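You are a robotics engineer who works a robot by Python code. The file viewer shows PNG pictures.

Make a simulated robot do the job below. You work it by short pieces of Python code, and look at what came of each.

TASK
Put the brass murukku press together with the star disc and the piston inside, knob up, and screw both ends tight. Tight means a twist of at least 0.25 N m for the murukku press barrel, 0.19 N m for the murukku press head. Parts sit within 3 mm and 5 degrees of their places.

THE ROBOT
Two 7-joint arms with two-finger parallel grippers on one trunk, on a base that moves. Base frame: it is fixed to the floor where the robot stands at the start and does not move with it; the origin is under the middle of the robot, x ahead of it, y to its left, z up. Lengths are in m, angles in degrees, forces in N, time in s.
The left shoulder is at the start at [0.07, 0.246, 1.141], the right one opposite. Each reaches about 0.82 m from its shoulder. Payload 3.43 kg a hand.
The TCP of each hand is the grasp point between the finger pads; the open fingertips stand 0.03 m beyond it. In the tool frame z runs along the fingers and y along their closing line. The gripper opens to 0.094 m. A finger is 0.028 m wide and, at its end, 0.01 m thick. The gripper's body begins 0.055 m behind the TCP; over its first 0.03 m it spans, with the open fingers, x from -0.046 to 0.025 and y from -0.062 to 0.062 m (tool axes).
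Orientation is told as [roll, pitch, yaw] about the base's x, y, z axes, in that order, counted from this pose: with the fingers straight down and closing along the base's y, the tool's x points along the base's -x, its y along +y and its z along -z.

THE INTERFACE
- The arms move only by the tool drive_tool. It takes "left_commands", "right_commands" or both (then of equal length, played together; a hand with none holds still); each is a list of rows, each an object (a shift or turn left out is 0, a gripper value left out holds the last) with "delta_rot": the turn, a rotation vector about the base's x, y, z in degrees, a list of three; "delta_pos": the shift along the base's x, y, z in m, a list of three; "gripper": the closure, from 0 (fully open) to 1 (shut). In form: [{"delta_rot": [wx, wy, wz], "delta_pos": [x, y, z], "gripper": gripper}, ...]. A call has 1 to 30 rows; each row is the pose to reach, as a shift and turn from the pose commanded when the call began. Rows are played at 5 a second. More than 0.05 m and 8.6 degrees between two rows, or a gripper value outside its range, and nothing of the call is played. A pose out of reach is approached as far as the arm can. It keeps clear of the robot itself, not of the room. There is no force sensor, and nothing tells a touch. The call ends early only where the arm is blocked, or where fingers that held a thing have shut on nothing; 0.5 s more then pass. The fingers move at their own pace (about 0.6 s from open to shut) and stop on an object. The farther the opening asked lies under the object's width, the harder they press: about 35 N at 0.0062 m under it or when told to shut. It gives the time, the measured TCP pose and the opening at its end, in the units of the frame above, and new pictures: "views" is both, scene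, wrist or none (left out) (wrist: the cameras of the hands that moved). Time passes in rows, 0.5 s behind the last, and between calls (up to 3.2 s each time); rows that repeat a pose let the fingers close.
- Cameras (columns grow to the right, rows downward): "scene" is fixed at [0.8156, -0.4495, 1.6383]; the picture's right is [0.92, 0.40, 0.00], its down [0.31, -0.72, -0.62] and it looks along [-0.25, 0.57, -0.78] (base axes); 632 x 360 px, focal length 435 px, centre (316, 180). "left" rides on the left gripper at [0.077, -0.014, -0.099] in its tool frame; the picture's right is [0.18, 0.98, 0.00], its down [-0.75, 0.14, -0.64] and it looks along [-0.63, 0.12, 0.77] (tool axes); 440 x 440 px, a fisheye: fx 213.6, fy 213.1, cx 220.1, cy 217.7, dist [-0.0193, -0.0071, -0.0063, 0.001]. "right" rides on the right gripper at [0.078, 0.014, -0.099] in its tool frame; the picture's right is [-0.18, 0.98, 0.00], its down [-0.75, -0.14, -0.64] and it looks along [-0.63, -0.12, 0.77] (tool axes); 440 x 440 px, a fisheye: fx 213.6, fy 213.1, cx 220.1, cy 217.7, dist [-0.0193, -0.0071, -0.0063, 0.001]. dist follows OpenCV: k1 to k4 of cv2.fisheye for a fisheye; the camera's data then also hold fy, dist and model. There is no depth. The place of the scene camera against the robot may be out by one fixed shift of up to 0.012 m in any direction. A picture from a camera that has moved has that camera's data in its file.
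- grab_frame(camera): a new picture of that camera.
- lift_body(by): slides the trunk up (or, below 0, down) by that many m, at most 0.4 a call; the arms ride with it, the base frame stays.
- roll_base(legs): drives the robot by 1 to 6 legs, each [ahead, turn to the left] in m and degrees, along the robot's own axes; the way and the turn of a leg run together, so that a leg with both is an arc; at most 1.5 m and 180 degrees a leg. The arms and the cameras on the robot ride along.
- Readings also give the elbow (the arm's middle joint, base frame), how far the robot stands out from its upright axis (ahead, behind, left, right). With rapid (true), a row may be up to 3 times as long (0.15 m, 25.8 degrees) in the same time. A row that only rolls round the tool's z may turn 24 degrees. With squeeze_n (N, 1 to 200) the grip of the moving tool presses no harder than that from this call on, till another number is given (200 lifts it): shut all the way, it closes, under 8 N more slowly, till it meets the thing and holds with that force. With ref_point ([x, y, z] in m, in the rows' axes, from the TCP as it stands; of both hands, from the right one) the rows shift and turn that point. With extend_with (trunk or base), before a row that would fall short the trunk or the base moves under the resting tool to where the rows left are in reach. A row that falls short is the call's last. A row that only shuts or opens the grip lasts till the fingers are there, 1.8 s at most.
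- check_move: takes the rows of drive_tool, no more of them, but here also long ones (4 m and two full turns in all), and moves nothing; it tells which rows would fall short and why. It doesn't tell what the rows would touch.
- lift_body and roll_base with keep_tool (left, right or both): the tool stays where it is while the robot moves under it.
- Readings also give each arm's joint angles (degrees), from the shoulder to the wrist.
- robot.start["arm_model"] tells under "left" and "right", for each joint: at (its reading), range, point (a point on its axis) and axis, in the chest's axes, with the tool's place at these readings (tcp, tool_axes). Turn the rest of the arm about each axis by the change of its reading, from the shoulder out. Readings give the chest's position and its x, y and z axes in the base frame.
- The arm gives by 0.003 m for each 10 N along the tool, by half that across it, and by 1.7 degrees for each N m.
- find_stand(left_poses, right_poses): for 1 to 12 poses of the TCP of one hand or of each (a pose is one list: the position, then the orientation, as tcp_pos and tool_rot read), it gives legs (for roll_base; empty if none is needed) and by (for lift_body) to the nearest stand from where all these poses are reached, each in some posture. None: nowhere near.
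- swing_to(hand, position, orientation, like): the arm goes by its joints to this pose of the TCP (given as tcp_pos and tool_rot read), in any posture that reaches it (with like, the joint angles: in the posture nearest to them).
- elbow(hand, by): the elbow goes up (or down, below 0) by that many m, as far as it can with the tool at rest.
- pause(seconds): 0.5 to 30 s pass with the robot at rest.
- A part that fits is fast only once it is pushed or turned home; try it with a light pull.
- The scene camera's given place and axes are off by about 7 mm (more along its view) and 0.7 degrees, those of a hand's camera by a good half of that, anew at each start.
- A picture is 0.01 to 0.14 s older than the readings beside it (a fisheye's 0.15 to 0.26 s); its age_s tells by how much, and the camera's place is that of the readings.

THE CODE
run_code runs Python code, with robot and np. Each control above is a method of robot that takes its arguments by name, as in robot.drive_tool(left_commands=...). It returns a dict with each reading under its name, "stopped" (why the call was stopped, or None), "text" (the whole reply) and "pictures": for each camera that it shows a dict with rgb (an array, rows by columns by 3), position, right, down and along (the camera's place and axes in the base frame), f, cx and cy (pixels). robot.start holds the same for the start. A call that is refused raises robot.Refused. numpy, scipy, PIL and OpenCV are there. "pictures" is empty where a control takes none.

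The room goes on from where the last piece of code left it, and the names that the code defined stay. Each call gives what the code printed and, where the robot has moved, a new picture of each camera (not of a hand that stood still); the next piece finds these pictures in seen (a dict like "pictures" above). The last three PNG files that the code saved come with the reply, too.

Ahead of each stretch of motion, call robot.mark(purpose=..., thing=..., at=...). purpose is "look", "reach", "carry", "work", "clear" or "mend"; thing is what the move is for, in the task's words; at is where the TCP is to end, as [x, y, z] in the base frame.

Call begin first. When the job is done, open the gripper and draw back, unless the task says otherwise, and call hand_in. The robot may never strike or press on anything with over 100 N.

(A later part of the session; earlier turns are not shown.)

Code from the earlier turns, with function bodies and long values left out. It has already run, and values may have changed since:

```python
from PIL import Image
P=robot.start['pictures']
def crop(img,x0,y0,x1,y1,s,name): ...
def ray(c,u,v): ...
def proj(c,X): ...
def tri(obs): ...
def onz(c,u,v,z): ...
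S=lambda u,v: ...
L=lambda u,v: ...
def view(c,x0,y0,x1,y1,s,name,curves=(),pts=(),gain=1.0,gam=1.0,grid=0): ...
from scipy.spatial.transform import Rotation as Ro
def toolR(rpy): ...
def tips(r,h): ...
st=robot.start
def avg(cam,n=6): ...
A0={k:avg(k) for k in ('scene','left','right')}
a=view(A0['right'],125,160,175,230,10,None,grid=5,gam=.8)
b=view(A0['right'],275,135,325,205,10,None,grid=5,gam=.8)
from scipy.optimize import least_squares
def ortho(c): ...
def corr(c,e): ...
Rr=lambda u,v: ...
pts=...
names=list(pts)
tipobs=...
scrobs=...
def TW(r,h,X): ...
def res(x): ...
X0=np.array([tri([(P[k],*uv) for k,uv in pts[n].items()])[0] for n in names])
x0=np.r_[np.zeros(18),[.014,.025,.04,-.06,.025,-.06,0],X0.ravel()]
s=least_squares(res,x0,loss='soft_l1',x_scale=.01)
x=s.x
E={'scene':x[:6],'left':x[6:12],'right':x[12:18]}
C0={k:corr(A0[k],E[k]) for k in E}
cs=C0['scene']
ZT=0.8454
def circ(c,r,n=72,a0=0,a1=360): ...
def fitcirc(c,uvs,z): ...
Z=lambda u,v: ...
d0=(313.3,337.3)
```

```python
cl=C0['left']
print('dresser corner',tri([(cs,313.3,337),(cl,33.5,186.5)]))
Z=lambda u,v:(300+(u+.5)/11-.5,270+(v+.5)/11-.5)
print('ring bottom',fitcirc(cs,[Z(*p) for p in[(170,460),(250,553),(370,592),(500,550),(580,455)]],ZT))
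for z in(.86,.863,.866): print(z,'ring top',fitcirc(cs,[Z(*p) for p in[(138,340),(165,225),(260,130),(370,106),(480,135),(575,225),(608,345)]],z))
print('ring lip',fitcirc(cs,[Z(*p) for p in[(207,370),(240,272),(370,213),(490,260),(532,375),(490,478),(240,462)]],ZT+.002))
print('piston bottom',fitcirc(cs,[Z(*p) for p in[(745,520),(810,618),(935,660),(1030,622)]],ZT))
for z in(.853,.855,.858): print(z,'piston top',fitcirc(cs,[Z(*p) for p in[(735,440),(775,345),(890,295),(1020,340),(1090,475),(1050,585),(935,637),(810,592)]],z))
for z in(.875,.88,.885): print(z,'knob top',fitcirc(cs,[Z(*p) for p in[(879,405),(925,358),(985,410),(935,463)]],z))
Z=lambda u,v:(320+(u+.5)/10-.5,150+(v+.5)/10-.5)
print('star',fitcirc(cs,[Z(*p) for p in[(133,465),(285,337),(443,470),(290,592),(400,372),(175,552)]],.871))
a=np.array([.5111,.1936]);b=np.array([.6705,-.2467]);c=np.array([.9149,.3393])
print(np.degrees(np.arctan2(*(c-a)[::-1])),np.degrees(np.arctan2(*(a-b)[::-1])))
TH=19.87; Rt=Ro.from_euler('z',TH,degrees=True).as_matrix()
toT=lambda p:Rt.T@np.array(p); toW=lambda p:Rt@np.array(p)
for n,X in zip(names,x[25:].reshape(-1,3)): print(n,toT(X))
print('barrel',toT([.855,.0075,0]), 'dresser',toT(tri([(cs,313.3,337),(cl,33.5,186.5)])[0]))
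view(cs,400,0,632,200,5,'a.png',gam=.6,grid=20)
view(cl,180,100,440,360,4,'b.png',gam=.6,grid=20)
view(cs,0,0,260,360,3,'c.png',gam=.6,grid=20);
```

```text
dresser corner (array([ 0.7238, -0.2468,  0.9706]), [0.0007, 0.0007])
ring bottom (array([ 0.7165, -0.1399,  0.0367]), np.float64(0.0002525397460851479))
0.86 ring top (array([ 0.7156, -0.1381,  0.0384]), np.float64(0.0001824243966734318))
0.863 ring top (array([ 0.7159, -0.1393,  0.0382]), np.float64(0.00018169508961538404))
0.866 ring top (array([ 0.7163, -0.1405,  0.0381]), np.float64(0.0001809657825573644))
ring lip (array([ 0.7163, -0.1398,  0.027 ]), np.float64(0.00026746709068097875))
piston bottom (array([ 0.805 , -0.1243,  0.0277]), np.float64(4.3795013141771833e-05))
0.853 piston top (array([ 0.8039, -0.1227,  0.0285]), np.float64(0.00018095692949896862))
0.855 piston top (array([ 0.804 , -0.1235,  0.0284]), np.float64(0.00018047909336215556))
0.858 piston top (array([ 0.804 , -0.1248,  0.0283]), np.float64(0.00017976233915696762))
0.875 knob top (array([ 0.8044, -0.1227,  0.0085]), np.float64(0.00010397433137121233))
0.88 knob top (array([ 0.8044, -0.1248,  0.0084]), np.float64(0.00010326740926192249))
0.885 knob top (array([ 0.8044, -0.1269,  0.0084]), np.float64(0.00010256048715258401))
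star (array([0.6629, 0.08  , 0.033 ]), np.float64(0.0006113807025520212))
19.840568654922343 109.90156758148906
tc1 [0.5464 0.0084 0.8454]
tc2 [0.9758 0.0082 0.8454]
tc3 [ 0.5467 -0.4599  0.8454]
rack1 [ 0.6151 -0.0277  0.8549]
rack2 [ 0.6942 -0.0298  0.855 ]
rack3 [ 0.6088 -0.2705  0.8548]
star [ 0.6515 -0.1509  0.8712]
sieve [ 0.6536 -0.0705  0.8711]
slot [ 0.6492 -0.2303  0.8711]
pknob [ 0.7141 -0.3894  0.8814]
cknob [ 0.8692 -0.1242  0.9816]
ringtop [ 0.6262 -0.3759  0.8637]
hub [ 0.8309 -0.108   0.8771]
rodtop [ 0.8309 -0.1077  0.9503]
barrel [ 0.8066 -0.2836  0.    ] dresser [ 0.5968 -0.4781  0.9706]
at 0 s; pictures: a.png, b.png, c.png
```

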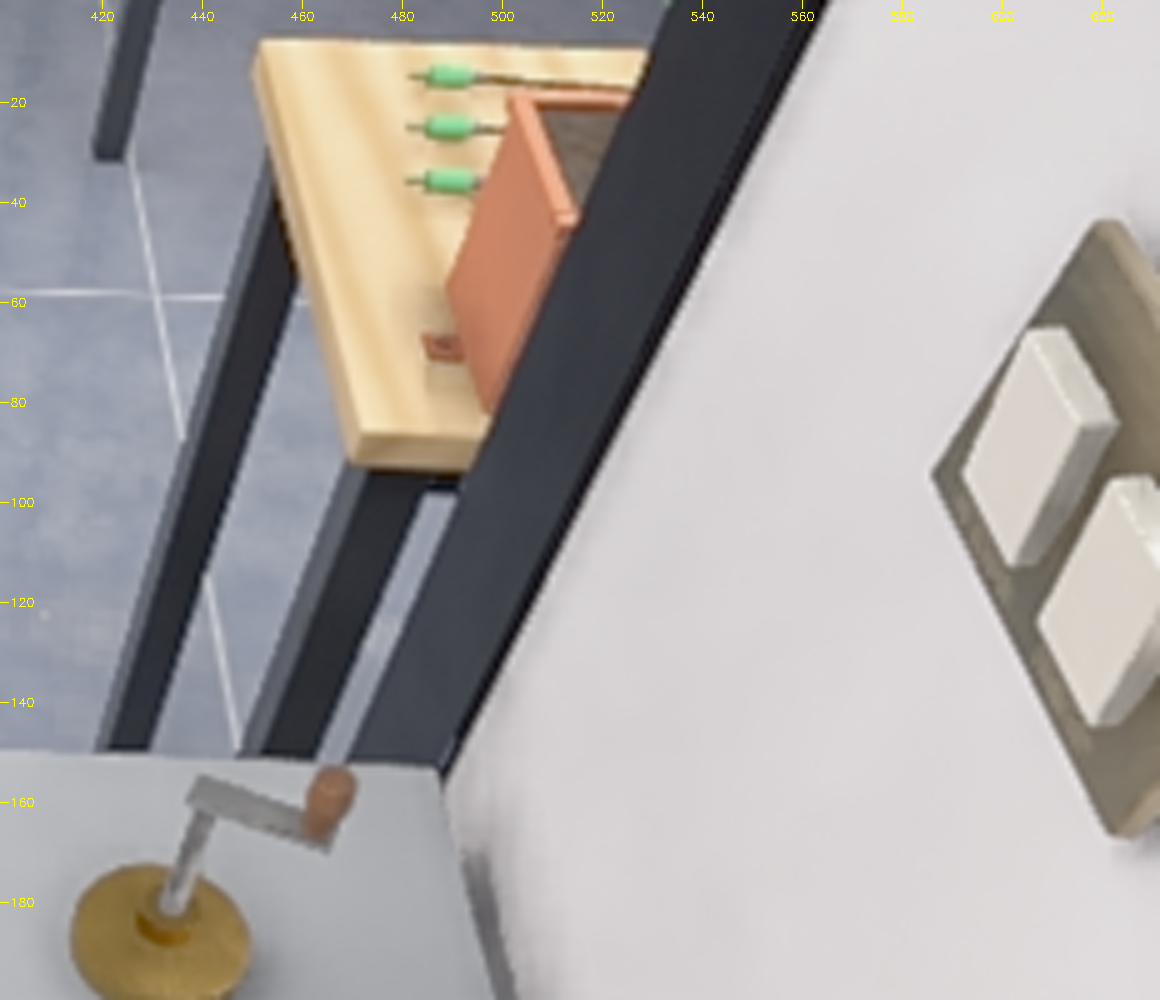

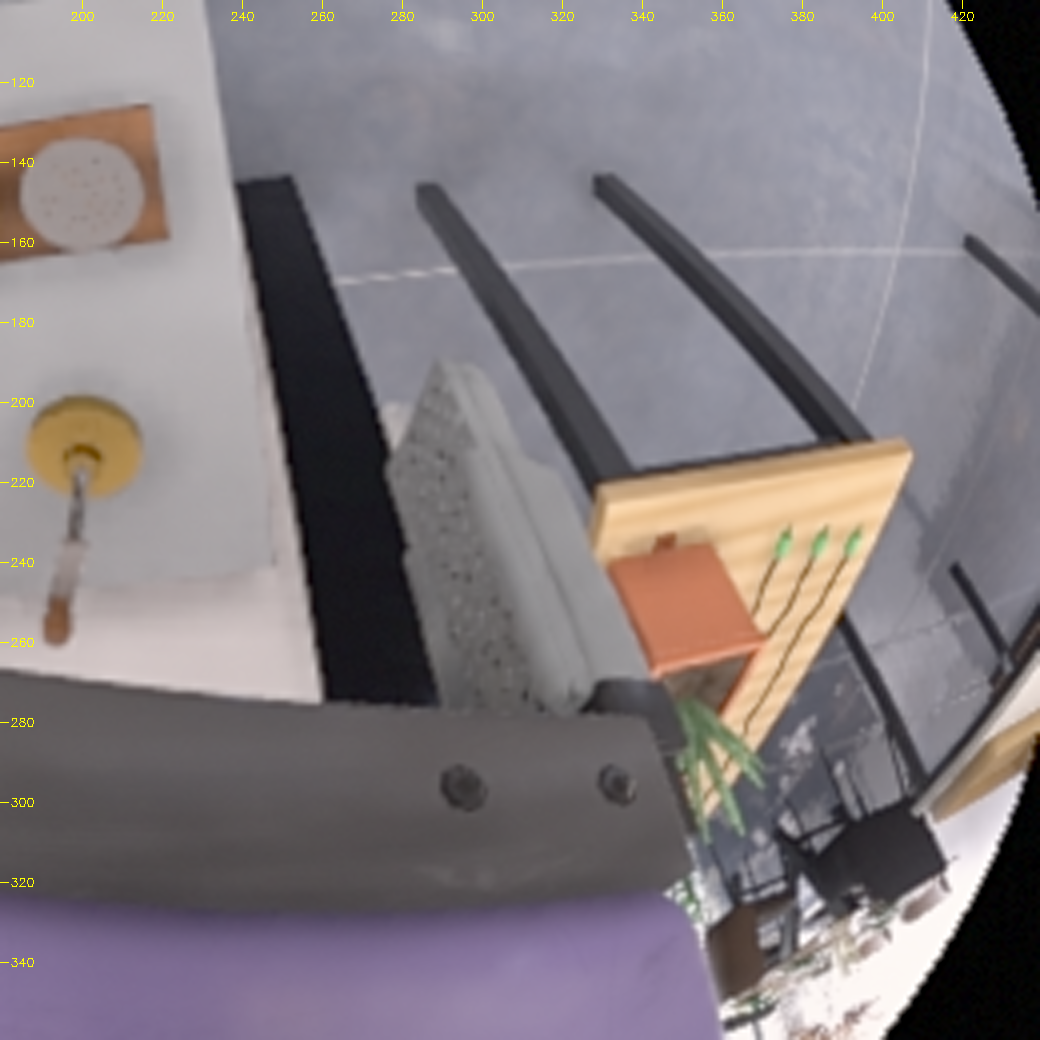

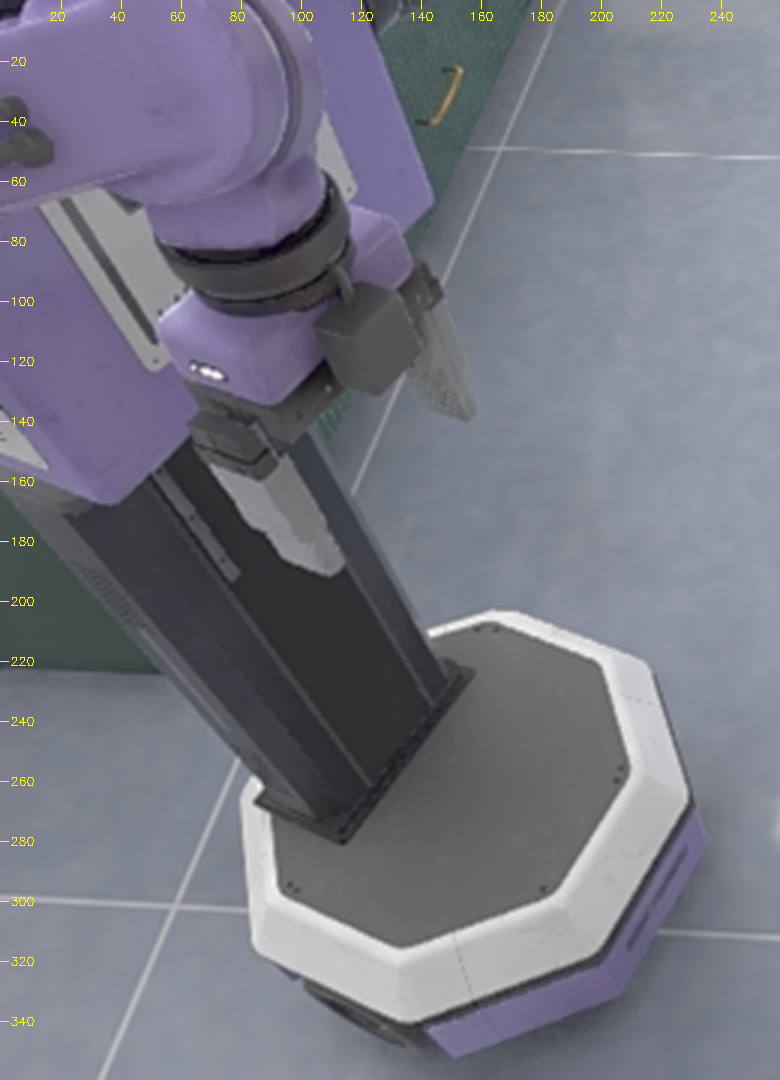

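```python
AM=st['arm_model']
def fk(h,q):
    m=AM[h]; R=np.eye(3); t=np.zeros(3); pts_=[];ax=[]
    for i in range(7):
        p=np.array(m['point'][i]); a=np.array(m['axis'][i]); a=a/np.linalg.norm(a)
        pts_.append(R@p+t); ax.append(R@a)
        Ri=Ro.from_rotvec(a*np.radians(q[i]-m['at'][i])).as_matrix()
        t=R@(p-Ri@p)+t; R=R@Ri
    return R@np.array(m['tcp'])+t,R@np.array(m['tool_axes']).T,np.array(pts_),np.array(ax)
def ik(h,q,p,R,ch,n=30):
    Rc=Ro.from_euler('z',ch[3],degrees=True).as_matrix(); p=Rc.T@(np.array(p)-ch[:3]); R=Rc.T@R
    q=np.array(q,float); rg=np.array(AM[h]['range'])
    for _ in range(n):
        pp,RR,ps,ax=fk(h,q); e=np.r_[p-pp,0.3*Ro.from_matrix(R@RR.T).as_rotvec()]
        if np.linalg.norm(e)<1e-4: break
        J=np.r_[np.cross(ax,pp-ps).T,0.3*ax.T]
        q=np.clip(q+np.degrees(J.T@np.linalg.solve(J@J.T+1e-4*np.eye(6),e)),rg[:,0]+2,rg[:,1]-2)
    return q,np.linalg.norm(e),ps@Rc.T+ch[:3]
def follow(h,q,p,R,ch,n=20):
    Rc=Ro.from_euler('z',ch[3],degrees=True).as_matrix(); p0,Ra,_,_=fk(h,q); p0=Rc@p0+ch[:3]; Ra=Rc@Ra
    w=Ro.from_matrix(R@Ra.T).as_rotvec(); em=0
    for s in np.linspace(0,1,n+1)[1:]:
        q,e,ps=ik(h,q,p0+(np.array(p)-p0)*s,Ro.from_rotvec(w*s).as_matrix()@Ra,ch); em=max(em,e)
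    return q,em,ps
def sideR(az,beta,roll=0):
    b=np.radians(beta); z=np.array([np.cos(b),0,-np.sin(b)]); x_=np.array([np.sin(b),0,np.cos(b)])
    return Ro.from_euler('z',az,degrees=True).as_matrix()@np.array([x_,np.cross(z,x_),z]).T@Ro.from_euler('z',roll,degrees=True).as_matrix()
downR=lambda y:toolR([0,0,y])
for ch in (np.array([.23,-.02,1.142,-10]),np.array([.24,-.04,1.142,-20])):
    print(ch)
    q=AM['left']['at']
    for n,p,y in [('disc',[.663,.08,.897],-70),('ring',[.716,-.14,.897],-70),('barrel',[.855,.0075,.953],-90),('ring',[.716,-.14,.97],55),('r',[.716,-.14,.96],-60),('r',[.716,-.14,.96],-170),('piston',[.804,-.124,.89],-70),('head',[.818,.182,.9],-186),('r',[.716,-.14,1.0],-60),('r',[.716,-.14,1.0],70)]:
        q,e,ps=follow('left',q,p,downR(y),ch); print(n,q.round(0),round(e,4),'elbow',toT(ps[3]).round(2))
    for sg in(1,-1):
        q=AM['right']['at']
        for p,R in [(toW([.5,-.40,1.03]),sideR(TH,50,sg*90)),(toW([.54,-.375,.885]),sideR(TH,15)),(toW([.607,-.375,.87]),sideR(TH,15))]:
            q,e,ps=follow('right',q,p,R,ch); print('right',sg,q.round(0),round(e,4),'elbow',toT(ps[3]).round(2),toT(ps[5]).round(2))
def box(r,h,lo,hi):
    c=np.array([[a,b,d] for a in(lo[0],hi[0]) for b in(lo[1],hi[1]) for d in(lo[2],hi[2])]); W=TW(r,h,c)
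    return [W[[0,1,3,2,0,4,5,7,6,4]],W[[1,5]],W[[3,7]],W[[2,6]]]
view(cs,20,40,180,200,7,'a.png',tips(st,'right')+box(st,'right',[-.025,-.05,-.075],[.025,.05,-.055])+box(st,'right',[-.046,-.021,-.105],[-.025,.021,-.06]),[C0['right']['position']],gam=.6);
```

```text
[  0.23   -0.02    1.142 -10.   ]
disc [145.  11.  18. 123. -29. -36.  -8.] 0.0 elbow [0.58 0.03 1.36]
ring [125. -13.  34.  80. -12. -58.   5.] 0.0 elbow [ 0.56 -0.11  1.28]
barrel [120.   9.  34.  68. -16. -76. -29.] 0.0 elbow [ 0.63 -0.02  1.27]
ring [140. -21.  26.  81.  15. -64. 117.] 0.0003 elbow [ 0.5  -0.11  1.33]
r [126.  -4.  46.  81. -20. -71.  26.] 0.0 elbow [ 0.59 -0.07  1.29]
r [109.   7.  68.  81. -41. -89. -67.] 0.0 elbow [ 0.64 -0.05  1.23]
piston [107.  -4.  46.  58. -27. -76.   7.] 0.0 elbow [ 0.62 -0.09  1.2 ]
head [ 108.   52.   58.   91.  -54.  -85. -117.] 0.0 elbow [0.67 0.17 1.19]
r [129.  -2.  48.  81. -17. -77.  27.] 0.0 elbow [ 0.58 -0.06  1.31]
r [144. -21.  26.  81.  19. -68. 132.] 0.0001 elbow [ 0.49 -0.11  1.34]
right 1 [ 168.   18.   19.  142.   56.   10. -170.] 0.1481 elbow [ 0.18 -0.46  1.41] [ 0.4  -0.41  1.16]
right 1 [  98.  -21.   -4.  137.   -9.  146. -170.] 0.4461 elbow [ 0.43 -0.39  1.15] [ 0.25 -0.39  0.87]
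right 1 [ 118.  -21.    1.  123.  -29.  107. -170.] 0.2697 elbow [ 0.42 -0.38  1.24] [ 0.4  -0.43  0.91]
right -1 [140.  61.  50. 142.  55.  59. -43.] 0.0477 elbow [ 0.13 -0.61  1.25] [ 0.4  -0.42  1.19]
right -1 [ 66.  58.  67. 135. -53.  64.  85.] 0.0346 elbow [ 0.17 -0.62  1.06] [ 0.36 -0.38  0.93]
right -1 [ 68.  47.  70. 122. -47.  61.  88.] 0.0 elbow [ 0.22 -0.61  1.05] [ 0.42 -0.38  0.92]
[  0.24   -0.04    1.142 -20.   ]
disc [155.  19.   2. 136. -38. -30.  -6.] 0.0 elbow [0.59 0.01 1.38]
ring [133.  -1.  29.  99. -18. -49.   8.] 0.0 elbow [ 0.59 -0.14  1.32]
barrel [132.  25.  24.  88. -23. -68. -27.] 0.0 elbow [ 0.66 -0.03  1.3 ]
ring [151. -21.  14. 100.  30. -56. 103.] 0.0001 elbow [ 0.47 -0.16  1.36]
r [141.   1.  30. 100. -11. -57.  17.] 0.0 elbow [ 0.57 -0.11  1.35]
r [125.  20.  51. 100. -38. -74. -68.] 0.0 elbow [ 0.66 -0.07  1.29]
piston [122.   5.  28.  82. -19. -59.   2.] 0.0 elbow [ 0.63 -0.13  1.28]
head [ 137.   68.   25.  104.  -56.  -80. -119.] 0.0 elbow [0.67 0.16 1.21]
r [145.   4.  32.  99.  -9. -63.  19.] 0.0 elbow [ 0.57 -0.09  1.36]
r [155. -21.  14.  99.  32. -61. 119.] 0.0001 elbow [ 0.46 -0.15  1.37]
right 1 [ 168.   10.   34.  139.   60.    9. -170.] 0.1216 elbow [ 0.15 -0.43  1.42] [ 0.38 -0.4   1.18]
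right 1 [  72.  -21.  -13.  142.   10.  162. -170.] 0.6166 elbow [ 0.38 -0.46  1.1 ] [ 0.15 -0.48  0.86]
right 1 [ -64.  -21. -145.  142.    7.   85.  -92.] 0.6658 elbow [-0.02 -0.13  1.  ] [ 0.04 -0.45  0.91]
right -1 [135.  41.  57. 139.  59.  50. -34.] 0.0 elbow [ 0.14 -0.6   1.3 ] [ 0.38 -0.4   1.18]
right -1 [ 54.  45.  81. 129. -45.  57.  74.] 0.0 elbow [ 0.13 -0.61  1.01] [ 0.36 -0.38  0.93]
right -1 [ 56.  34.  83. 115. -40.  53.  76.] 0.0 elbow [ 0.18 -0.59  1.  ] [ 0.42 -0.38  0.92]
at 0 s; pictures: a.png
```

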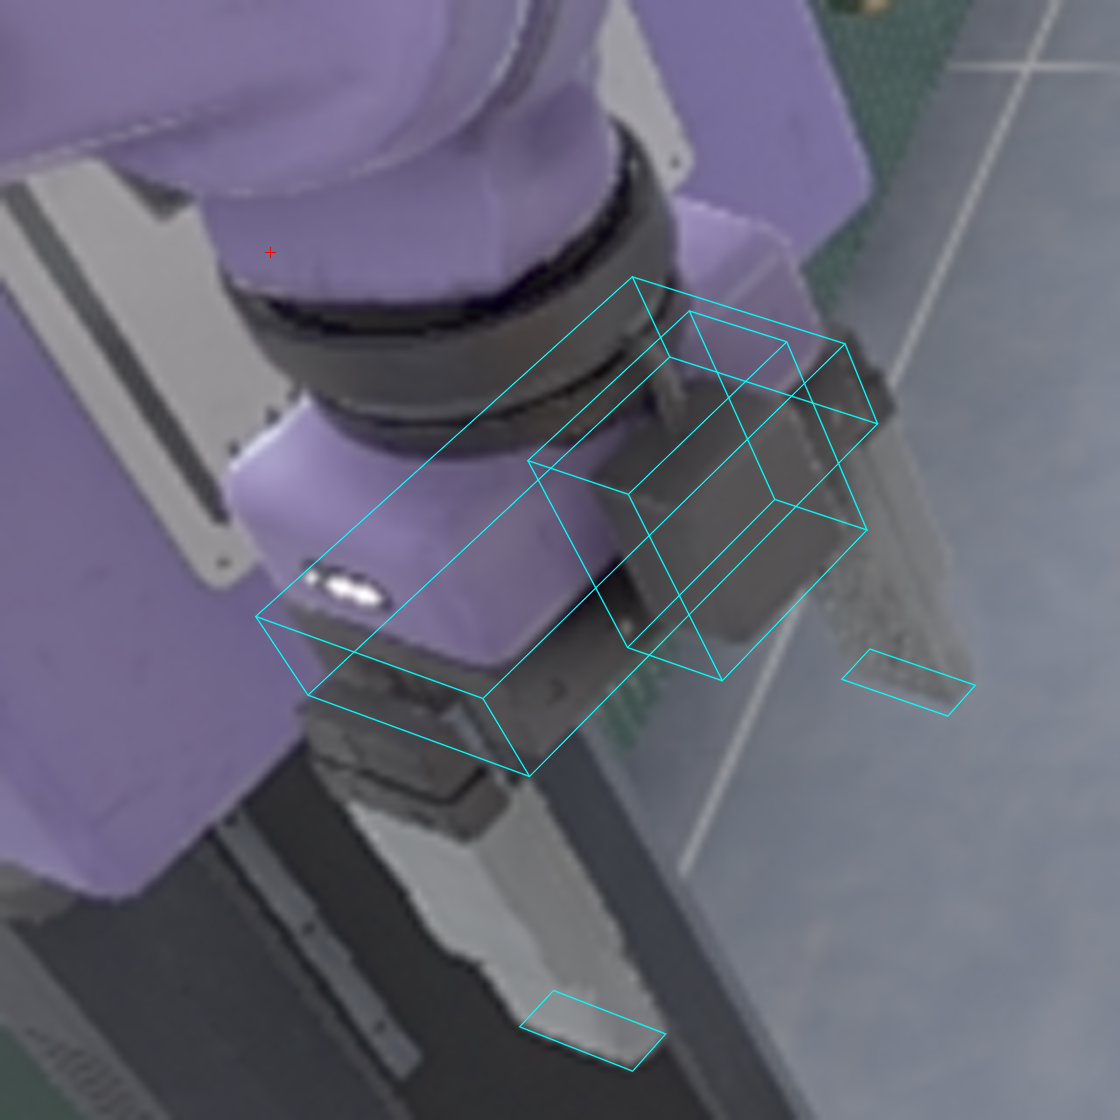

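```python
robot.mark(purpose='reach',thing='star disc',at=[0.663,0.080,0.897])
r=robot.roll_base(legs=[[0.228,-15]])
print(r['text'])
LOG=[dict(r={k:v for k,v in st.items() if k not in('pictures','arm_model')},A=A0)]
def snap(r,n=4):
    A={k:avg(k,n) for k in('scene','left','right')}
    LOG.append(dict(r={k:v for k,v in r.items() if k!='pictures'},A=A)); return {k:corr(A[k],E[k]) for k in A}
C=snap(r)
G=dict(ring=[.7163,-.1400],disc=[.6635,.080],barrel=[.855,.0075],piston=[.8042,-.1242],head=[.8183,.183])
def model():
    return [circ([*G['ring'],ZT+.02],.0382),circ([*G['ring'],ZT+.002],.027),circ([*G['disc'],.871],.0325),circ([*G['barrel'],ZT],.033),circ([*G['barrel'],ZT+.098],.0293),circ([*G['piston'],ZT+.011],.0284),circ([*G['piston'],.879],.0085),circ([*G['head'],ZT+.011],.0384),circ([*G['head'],.877],.012),
     np.array([toW([a,b,ZT]) for a,b in[(.5465,-.46+.468*t) for t in np.linspace(0,1,20)]+[(.5465+.43*t,.008) for t in np.linspace(0,1,20)]])]
view(C['left'],0,0,440,300,3,'a.png',model(),gam=.8)
view(C['right'],0,0,440,300,3,'b.png',model(),gam=.8);
for h in('left','right'): print(LOG[-1]['A'][h]['position'], (LOG[-1]['A'][h]['position']-np.array(r[h+'_tcp_pos']))@toolR(r[h+'_tool_rot']))
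```

```text
t: 2.4
left_tcp_pos: [0.7996, 0.0021, 1.1986]
left_tool_rot: [0.0, -0.1, -15.2]
left_width: 0.0941
left_joint angles: [153.9, 2.8, 14.7, 70.4, 23.0, -102.4, 44.8]
left_elbow: [0.5034, 0.1576, 1.3873]
right_tcp_pos: [0.5553, -0.288, 1.1543]
right_tool_rot: [-0.1, -0.2, -15.4]
right_width: 0.0939
right_joint angles: [152.2, 44.1, 56.8, 114.4, 99.0, 107.4, -157.6]
right_elbow: [0.2897, -0.4924, 1.3322]
trunk travel left (down, up): [-0.721, 0.119]
robot x, y, heading: [0.2215, -0.0261, -15.3]
stands out: [0.61, 0.272, 0.313, 0.505]
chest position: [0.2197, -0.0285, 1.1413]
chest axes: [[0.9648, -0.2631, 0.0009], [0.2631, 0.9648, -0.0001], [-0.0008, 0.0003, 1.0]]
[0.7211 0.0083 1.2969] [ 0.0772 -0.0146 -0.0984]
[ 0.4836 -0.2537  1.2543] [ 0.0779  0.0139 -0.1003]
at 2 s; pictures: scene, right, left, a.png, b.png
```

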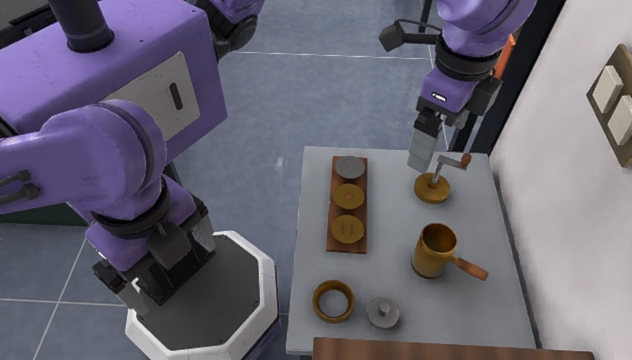

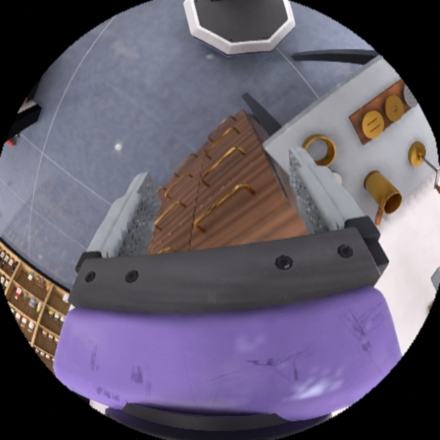

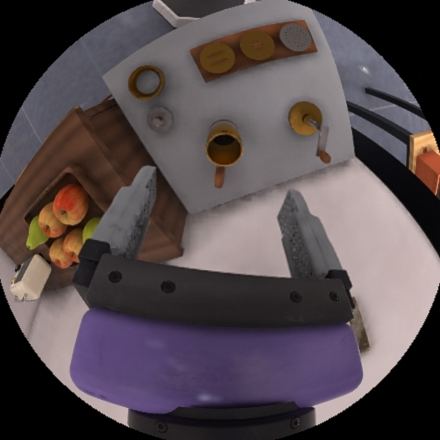

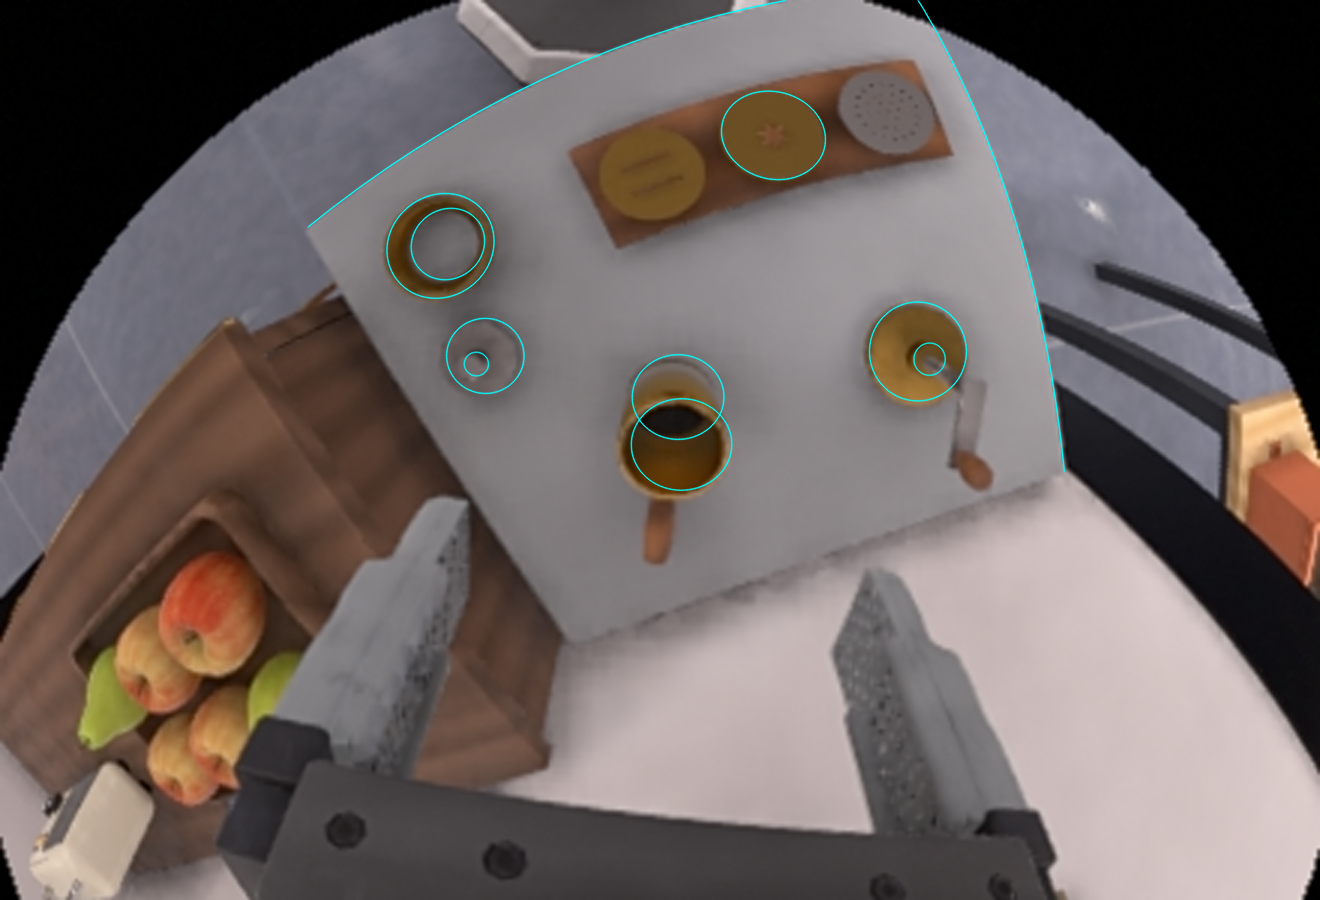

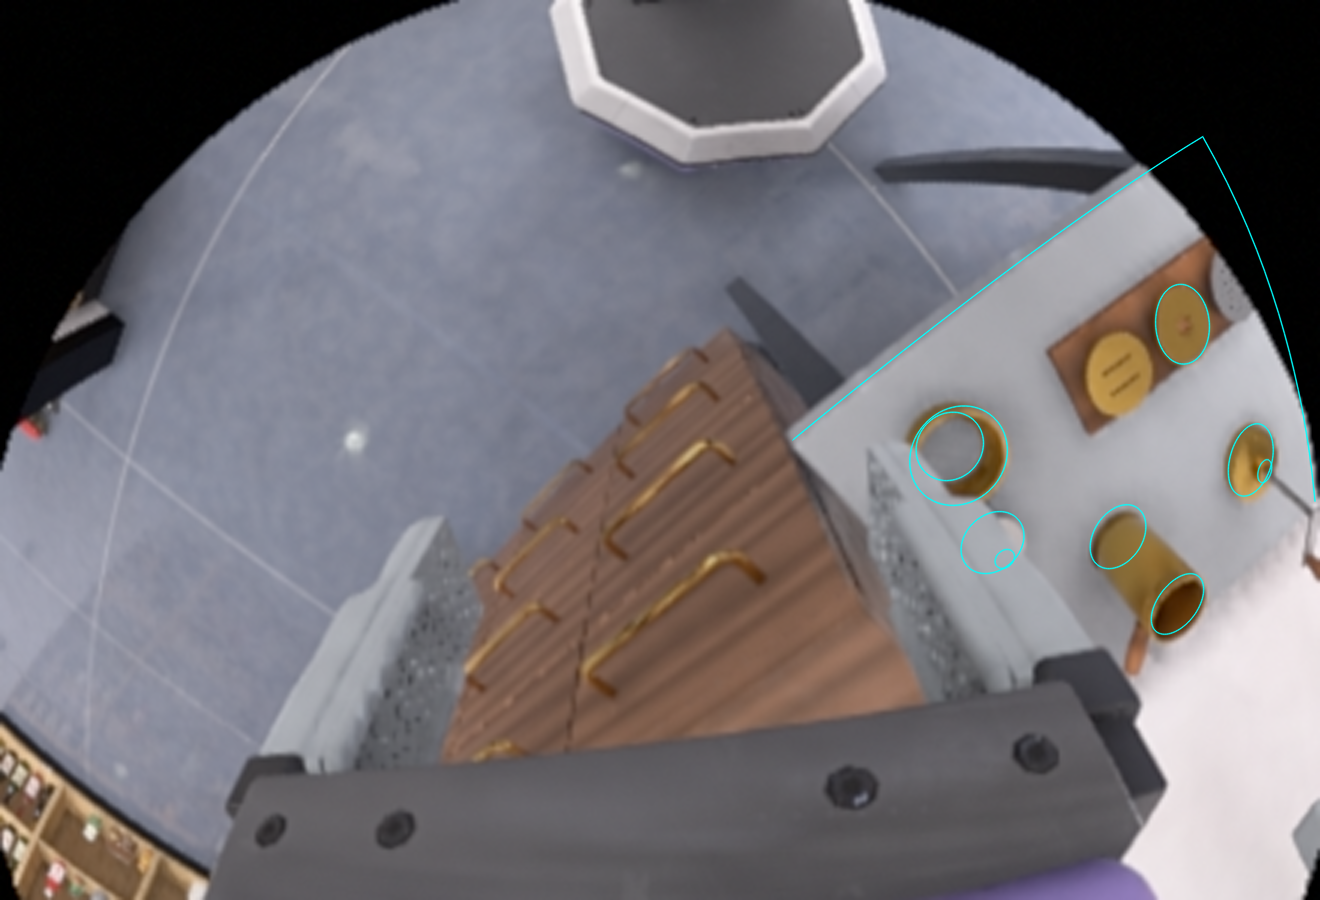

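```python
CMD={'left':[np.array([.7994,.0020,1.1982]),downR(-15.25)],'right':[np.array([.5552,-.2879,1.1546]),downR(-15.3)]}
OFF={'left':[],'right':[]}
def sm(s,a=0,b=1):
    s=np.clip((s-a)/(b-a),0,1); return s*s*(3-2*s)
def trap(s,a=0,b=1,k=.15):
    s=np.clip((s-a)/(b-a),0,1); v=1/(1-k)
    return v*s*s/(2*k) if s<k else (1-v*(1-s)**2/(2*k) if s>1-k else v*(s-k/2))
def rows(h,path):
    p0,Ra=CMD[h]; out=[]
    for p,R,g in path:
        d=dict(delta_pos=[float(v) for v in np.array(p)-p0],delta_rot=[float(v) for v in Ro.from_matrix(R@Ra.T).as_rotvec(degrees=True)])
        if g is not None: d['gripper']=float(g)
        out.append(d)
    return out
def chk(**k):
    r=robot.check_move(**{h+'_commands':rows(h,p) for h,p in k.items()}); print(r['text']); return r
def go(left=None,right=None,free=True,quiet=False,**kw):
    global r
    k={h:p for h,p in(('left',left),('right',right)) if p}
    r=robot.drive_tool(**{h+'_commands':rows(h,p) for h,p in k.items()},**kw)
    for h,p in k.items(): CMD[h]=[np.array(p[-1][0],float),p[-1][1]]
    if r['stopped']: print('STOPPED',r['text'])
    for h in('left','right'):
        e=np.array(r[h+'_tcp_pos'])-CMD[h][0]; w=Ro.from_matrix(toolR(r[h+'_tool_rot'])@CMD[h][1].T).as_rotvec(degrees=True)
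        if free and h in k: OFF[h].append(np.r_[e,w])
        if not quiet: print(h,r[h+'_tcp_pos'],'err mm',(e*1000).round(1),'deg',w.round(2),'w',r[h+'_width'],'q',r[h+'_joint angles'])
    return r
gw=lambda w:1-w/.094
BETA=12
n=26; ss=np.linspace(0,1,n+1)[1:]
pl0=CMD['left'][0]; pl1=np.array([*G['disc'],.945]); pr0=CMD['right'][0]; pr1=toW([.55,-.3752,.885])
LP=[(np.r_[pl0[:2]+(pl1-pl0)[:2]*sm(s,0,.85),pl0[2]+(pl1-pl0)[2]*sm(s)],downR(-15.25+(TH-90+15.25)*sm(s,0,.85)),gw(.094-.01*s)) for s in ss]
RP=[(np.r_[pr0[:2]+(pr1-pr0)[:2]*sm(s,0,.8),pr0[2]+(pr1-pr0)[2]*sm(s)],sideR(TH,90+(BETA-90)*trap(s),-144.83*(1-trap(s,0,.95))),None) for s in ss]
chk(left=LP,right=RP);
```

```text
every row is in reach
at 2 s; pictures: scene
```

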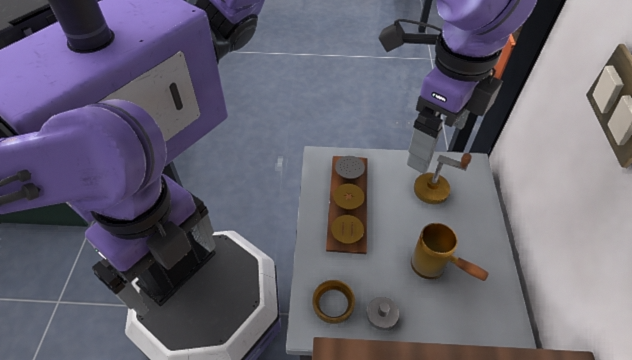

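```python
from scipy.spatial import cKDTree
def bpts(lo,hi,d=.006):
    g=np.meshgrid(*[np.linspace(a,b,max(2,int((b-a)/d)+1)) for a,b in zip(lo,hi)]); return np.c_[g[0].ravel(),g[1].ravel(),g[2].ravel()]
def handpts(h,w,fingers=True):
    w=w/2; s=-1 if h=='left' else 1
    L_=[bpts([-.025,-.055,-.115],[.025,.055,-.055]),bpts([-.05,-.021,-.11],[-.025,.021,-.064]),bpts([.06,s*.014-.02,-.125],[.102,s*.014+.02,-.085]),bpts([.03,-.02,-.13],[.08,.02,-.11])]
    L_+=[circ([0,0,z],.05,24) for z in np.arange(-.24,-.11,.01)]
    if fingers:
        for sg in(1,-1):
            L_+=[bpts([-.014,w,.005],[.014,w+.01,.03],.004)*[1,sg,1],bpts([-.0165,w,-.055],[.0165,w+.016,.005],.004)*[1,sg,1]]
    return np.vstack(L_)
def dbox(X,lo,hi):
    d=np.maximum(np.array(lo)-X,X-np.array(hi)); return (np.linalg.norm(np.maximum(d,0),axis=1)+np.minimum(d.max(1),0)).min()
def dcyl(X,c,r_,z0,z1):
    d=np.c_[np.hypot(X[:,0]-c[0],X[:,1]-c[1])-r_,np.maximum(z0-X[:,2],X[:,2]-z1)]; return (np.linalg.norm(np.maximum(d,0),axis=1)+np.minimum(d.max(1),0)).min()
def clear(h,path,w=.094,other=None):
    out={}; o='left' if h=='right' else 'right'
    for i,(p,R,g) in enumerate(path):
        X=np.array(p)+handpts(h,w)@R.T; XT=X@Rt
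        op=other[i] if other else CMD[o]
        d=dict(table=dbox(XT,[.5465,-.46,ZT-.03],[.976,.008,ZT]),dresser=dbox(XT,[.595,-1.2,0],[1,-.477,.972]),dhandles=dbox(XT,[.56,-1.2,0],[.7,-.53,.9]),fruit=dbox(XT,[.69,-.8,.97],[.95,-.51,1.08]),wall=.98-XT[:,0].max(),rack=dbox(XT,[.608,-.272,ZT],[.695,-.027,.872]),
          ring=dcyl(X,G['ring'],.0385,ZT,ZT+.021),barrel=dcyl(X,G['barrel'],.034,ZT,ZT+.103),piston=dcyl(X,G['piston'],.029,ZT,ZT+.012),head=dcyl(X,G['head'],.06,ZT,ZT+.14),
          other=cKDTree(np.array(op[0])+handpts(o,.094)@op[1].T).query(X)[0].min())
        for k,v in d.items():
            if k not in out or v<out[k][0]: out[k]=(round(float(v),4),i)
    print(h,{k:v for k,v in out.items() if v[0]<.06}); return min(v[0] for v in out.values())
a=clear('left',LP,other=RP); b=clear('right',RP,other=LP)
if min(a,b)>.012:
    robot.mark(purpose='reach',thing='star disc',at=[*G['disc'],0.897])
    go(LP,RP); C=snap(r)
    view(C['left'],0,0,440,300,3,'a.png',model(),gam=.8)
    view(C['right'],0,0,440,300,3,'b.png',model(),gam=.8);
```

```text
left {'rack': (0.0431, 25), 'head': (0.0562, 17)}
right {'table': (0.0197, 25), 'dresser': (0.0449, 16), 'rack': (0.0548, 25), 'ring': (0.0293, 25)}
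left [0.6659, 0.0798, 0.9444] err mm [ 2.4 -0.2 -0.6] deg [-0.09 -0.03  0.13] w 0.085 q [156.5, 21.1, 12.4, 127.7, -28.4, -45.5, -6.0]
right [0.6451, -0.1664, 0.8839] err mm [ 0.3 -0.5 -1.1] deg [0.08 0.03 0.12] w 0.0939 q [67.3, 47.0, 68.7, 127.1, -52.4, 61.5, 87.7]
at 8 s; pictures: scene, right, left, a.png, b.png
```

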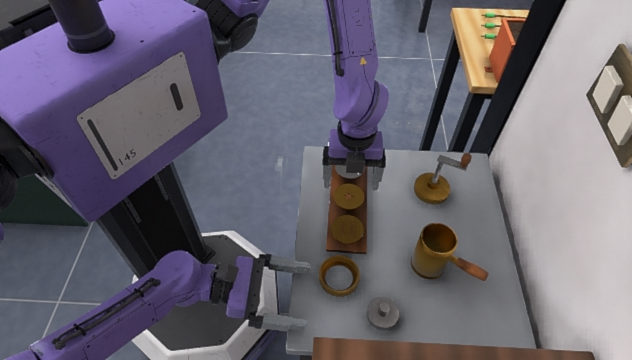

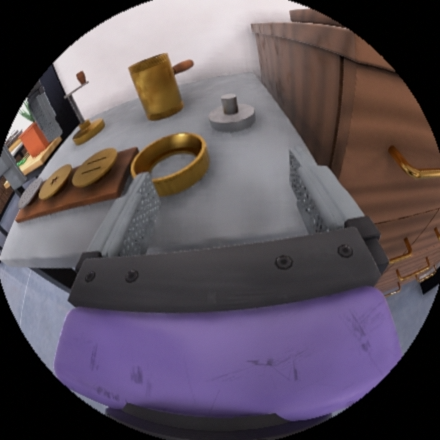

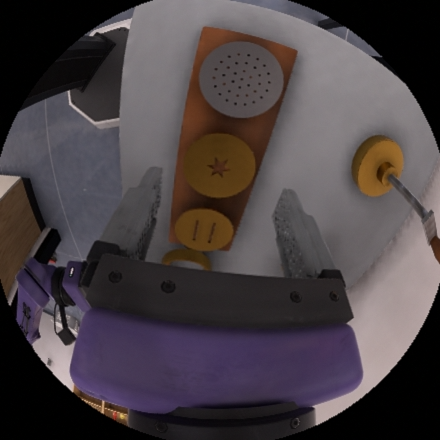

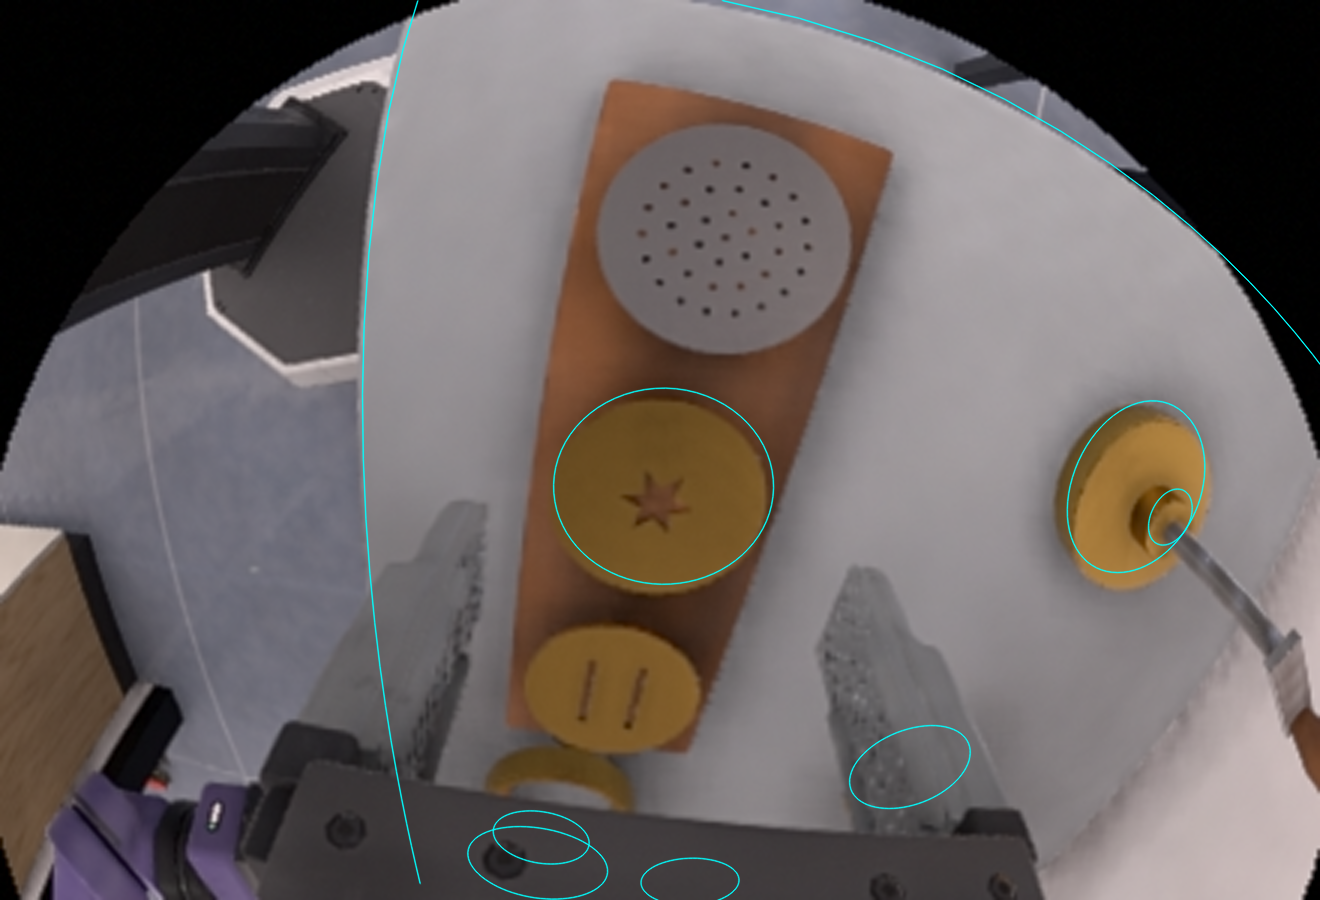

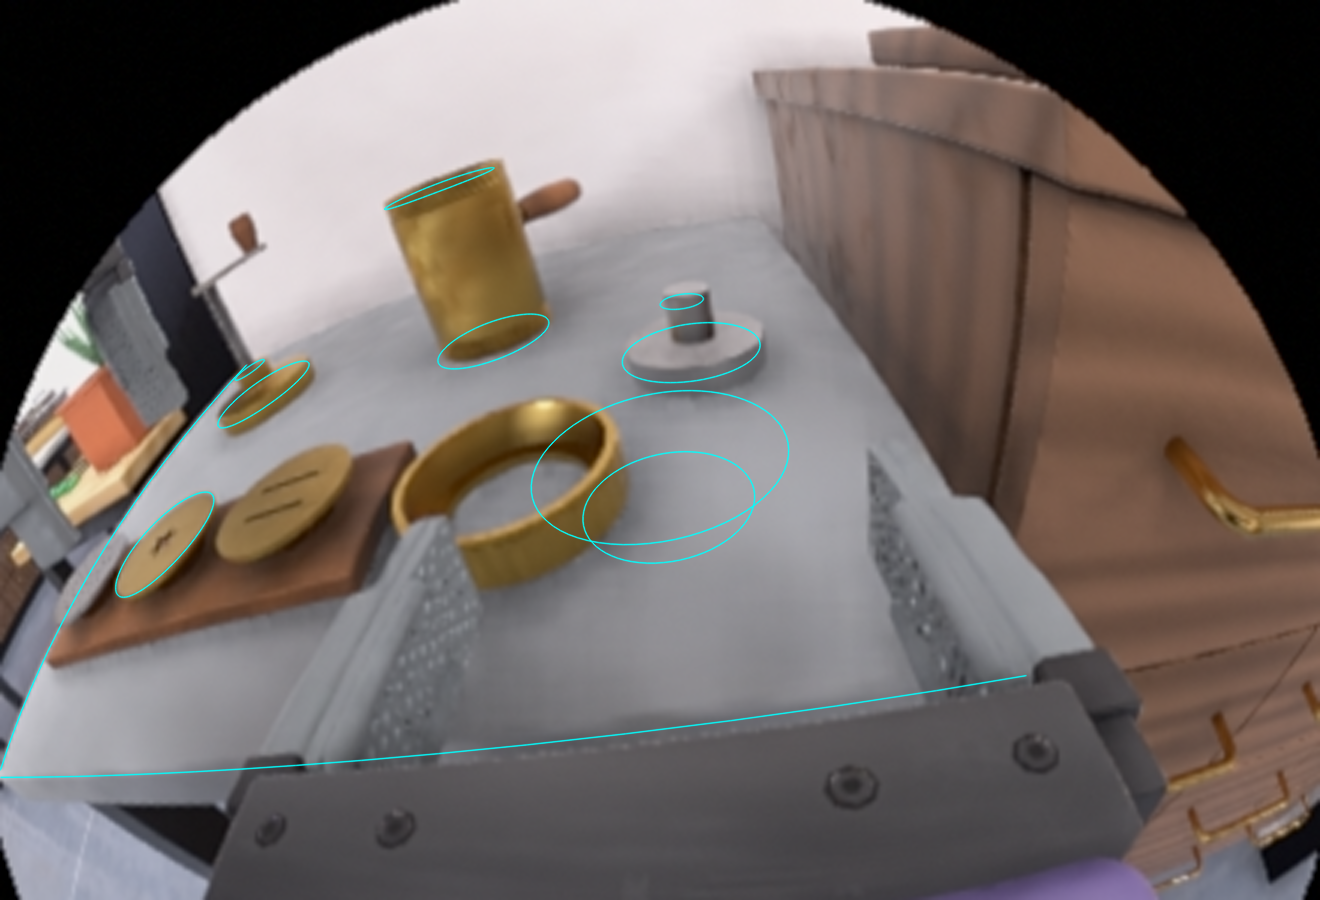

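```python
LOG[-1]['cmd']={h:list(CMD[h]) for h in CMD}
LOG[1]['cmd']={'left':[np.array([.7994,.0020,1.1982]),downR(-15.25)],'right':[np.array([.5552,-.2879,1.1546]),downR(-15.3)]}
for l in LOG[1:]:
  for h in('left','right'):
    c=l['A'][h]; p,R=l['cmd'][h]; print(h,(c['position']-p)@R, Ro.from_matrix(R.T@ortho(c)).as_rotvec(degrees=True),(c['position']-l['r'][h+'_tcp_pos'])@R)
print(r['text'])
view(C['right'],50,40,270,210,6,'a.png',gam=.8,grid=20)
view(C['left'],160,15,440,275,5,'b.png',gam=.7,grid=20)
view(corr(LOG[1]['A']['left'],E['left']),95,10,365,225,5,'c.png',gam=.7,grid=20);
```

```text
left [ 0.0772 -0.0145 -0.0987] [-33.3252 -27.6957  75.9599] [ 0.0774 -0.0147 -0.0983]
right [ 0.0781  0.0141 -0.0997] [-28.951  -35.0938  96.1139] [ 0.0782  0.0142 -0.1   ]
left [ 0.0767 -0.0142 -0.0982] [-33.3433 -27.5288  75.6386] [ 0.0777 -0.0164 -0.0988]
right [ 0.0779  0.0164 -0.1011] [-28.9529 -34.9305  96.0713] [ 0.0789  0.0159 -0.1015]
t: 8.2
left_tcp_pos: [0.6659, 0.0798, 0.9444]
left_tool_rot: [0.0, -0.1, -70.0]
left_width: 0.085
left_joint angles: [156.5, 21.1, 12.4, 127.7, -28.4, -45.5, -6.0]
left_elbow: [0.5073, 0.2486, 1.3812]
right_tcp_pos: [0.6451, -0.1664, 0.8839]
right_tool_rot: [-0.4, 78.0, -160.4]
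right_width: 0.0939
right_joint angles: [67.3, 47.0, 68.7, 127.1, -52.4, 61.5, 87.7]
right_elbow: [0.3605, -0.5237, 1.0482]
left joints allow a turn about the tool's z of: [200.0, -180.0]
right joints allow a turn about the tool's z of: [160.0, -310.0]
trunk travel left (down, up): [-0.721, 0.119]
robot x, y, heading: [0.2215, -0.0261, -15.3]
stands out: [0.505, 0.272, 0.411, 0.511]
chest position: [0.221, -0.0299, 1.1408]
chest axes: [[0.9647, -0.2632, -0.0001], [0.2632, 0.9647, 0.0], [0.0001, 0.0, 1.0]]
at 8 s; pictures: a.png, b.png, c.png
```

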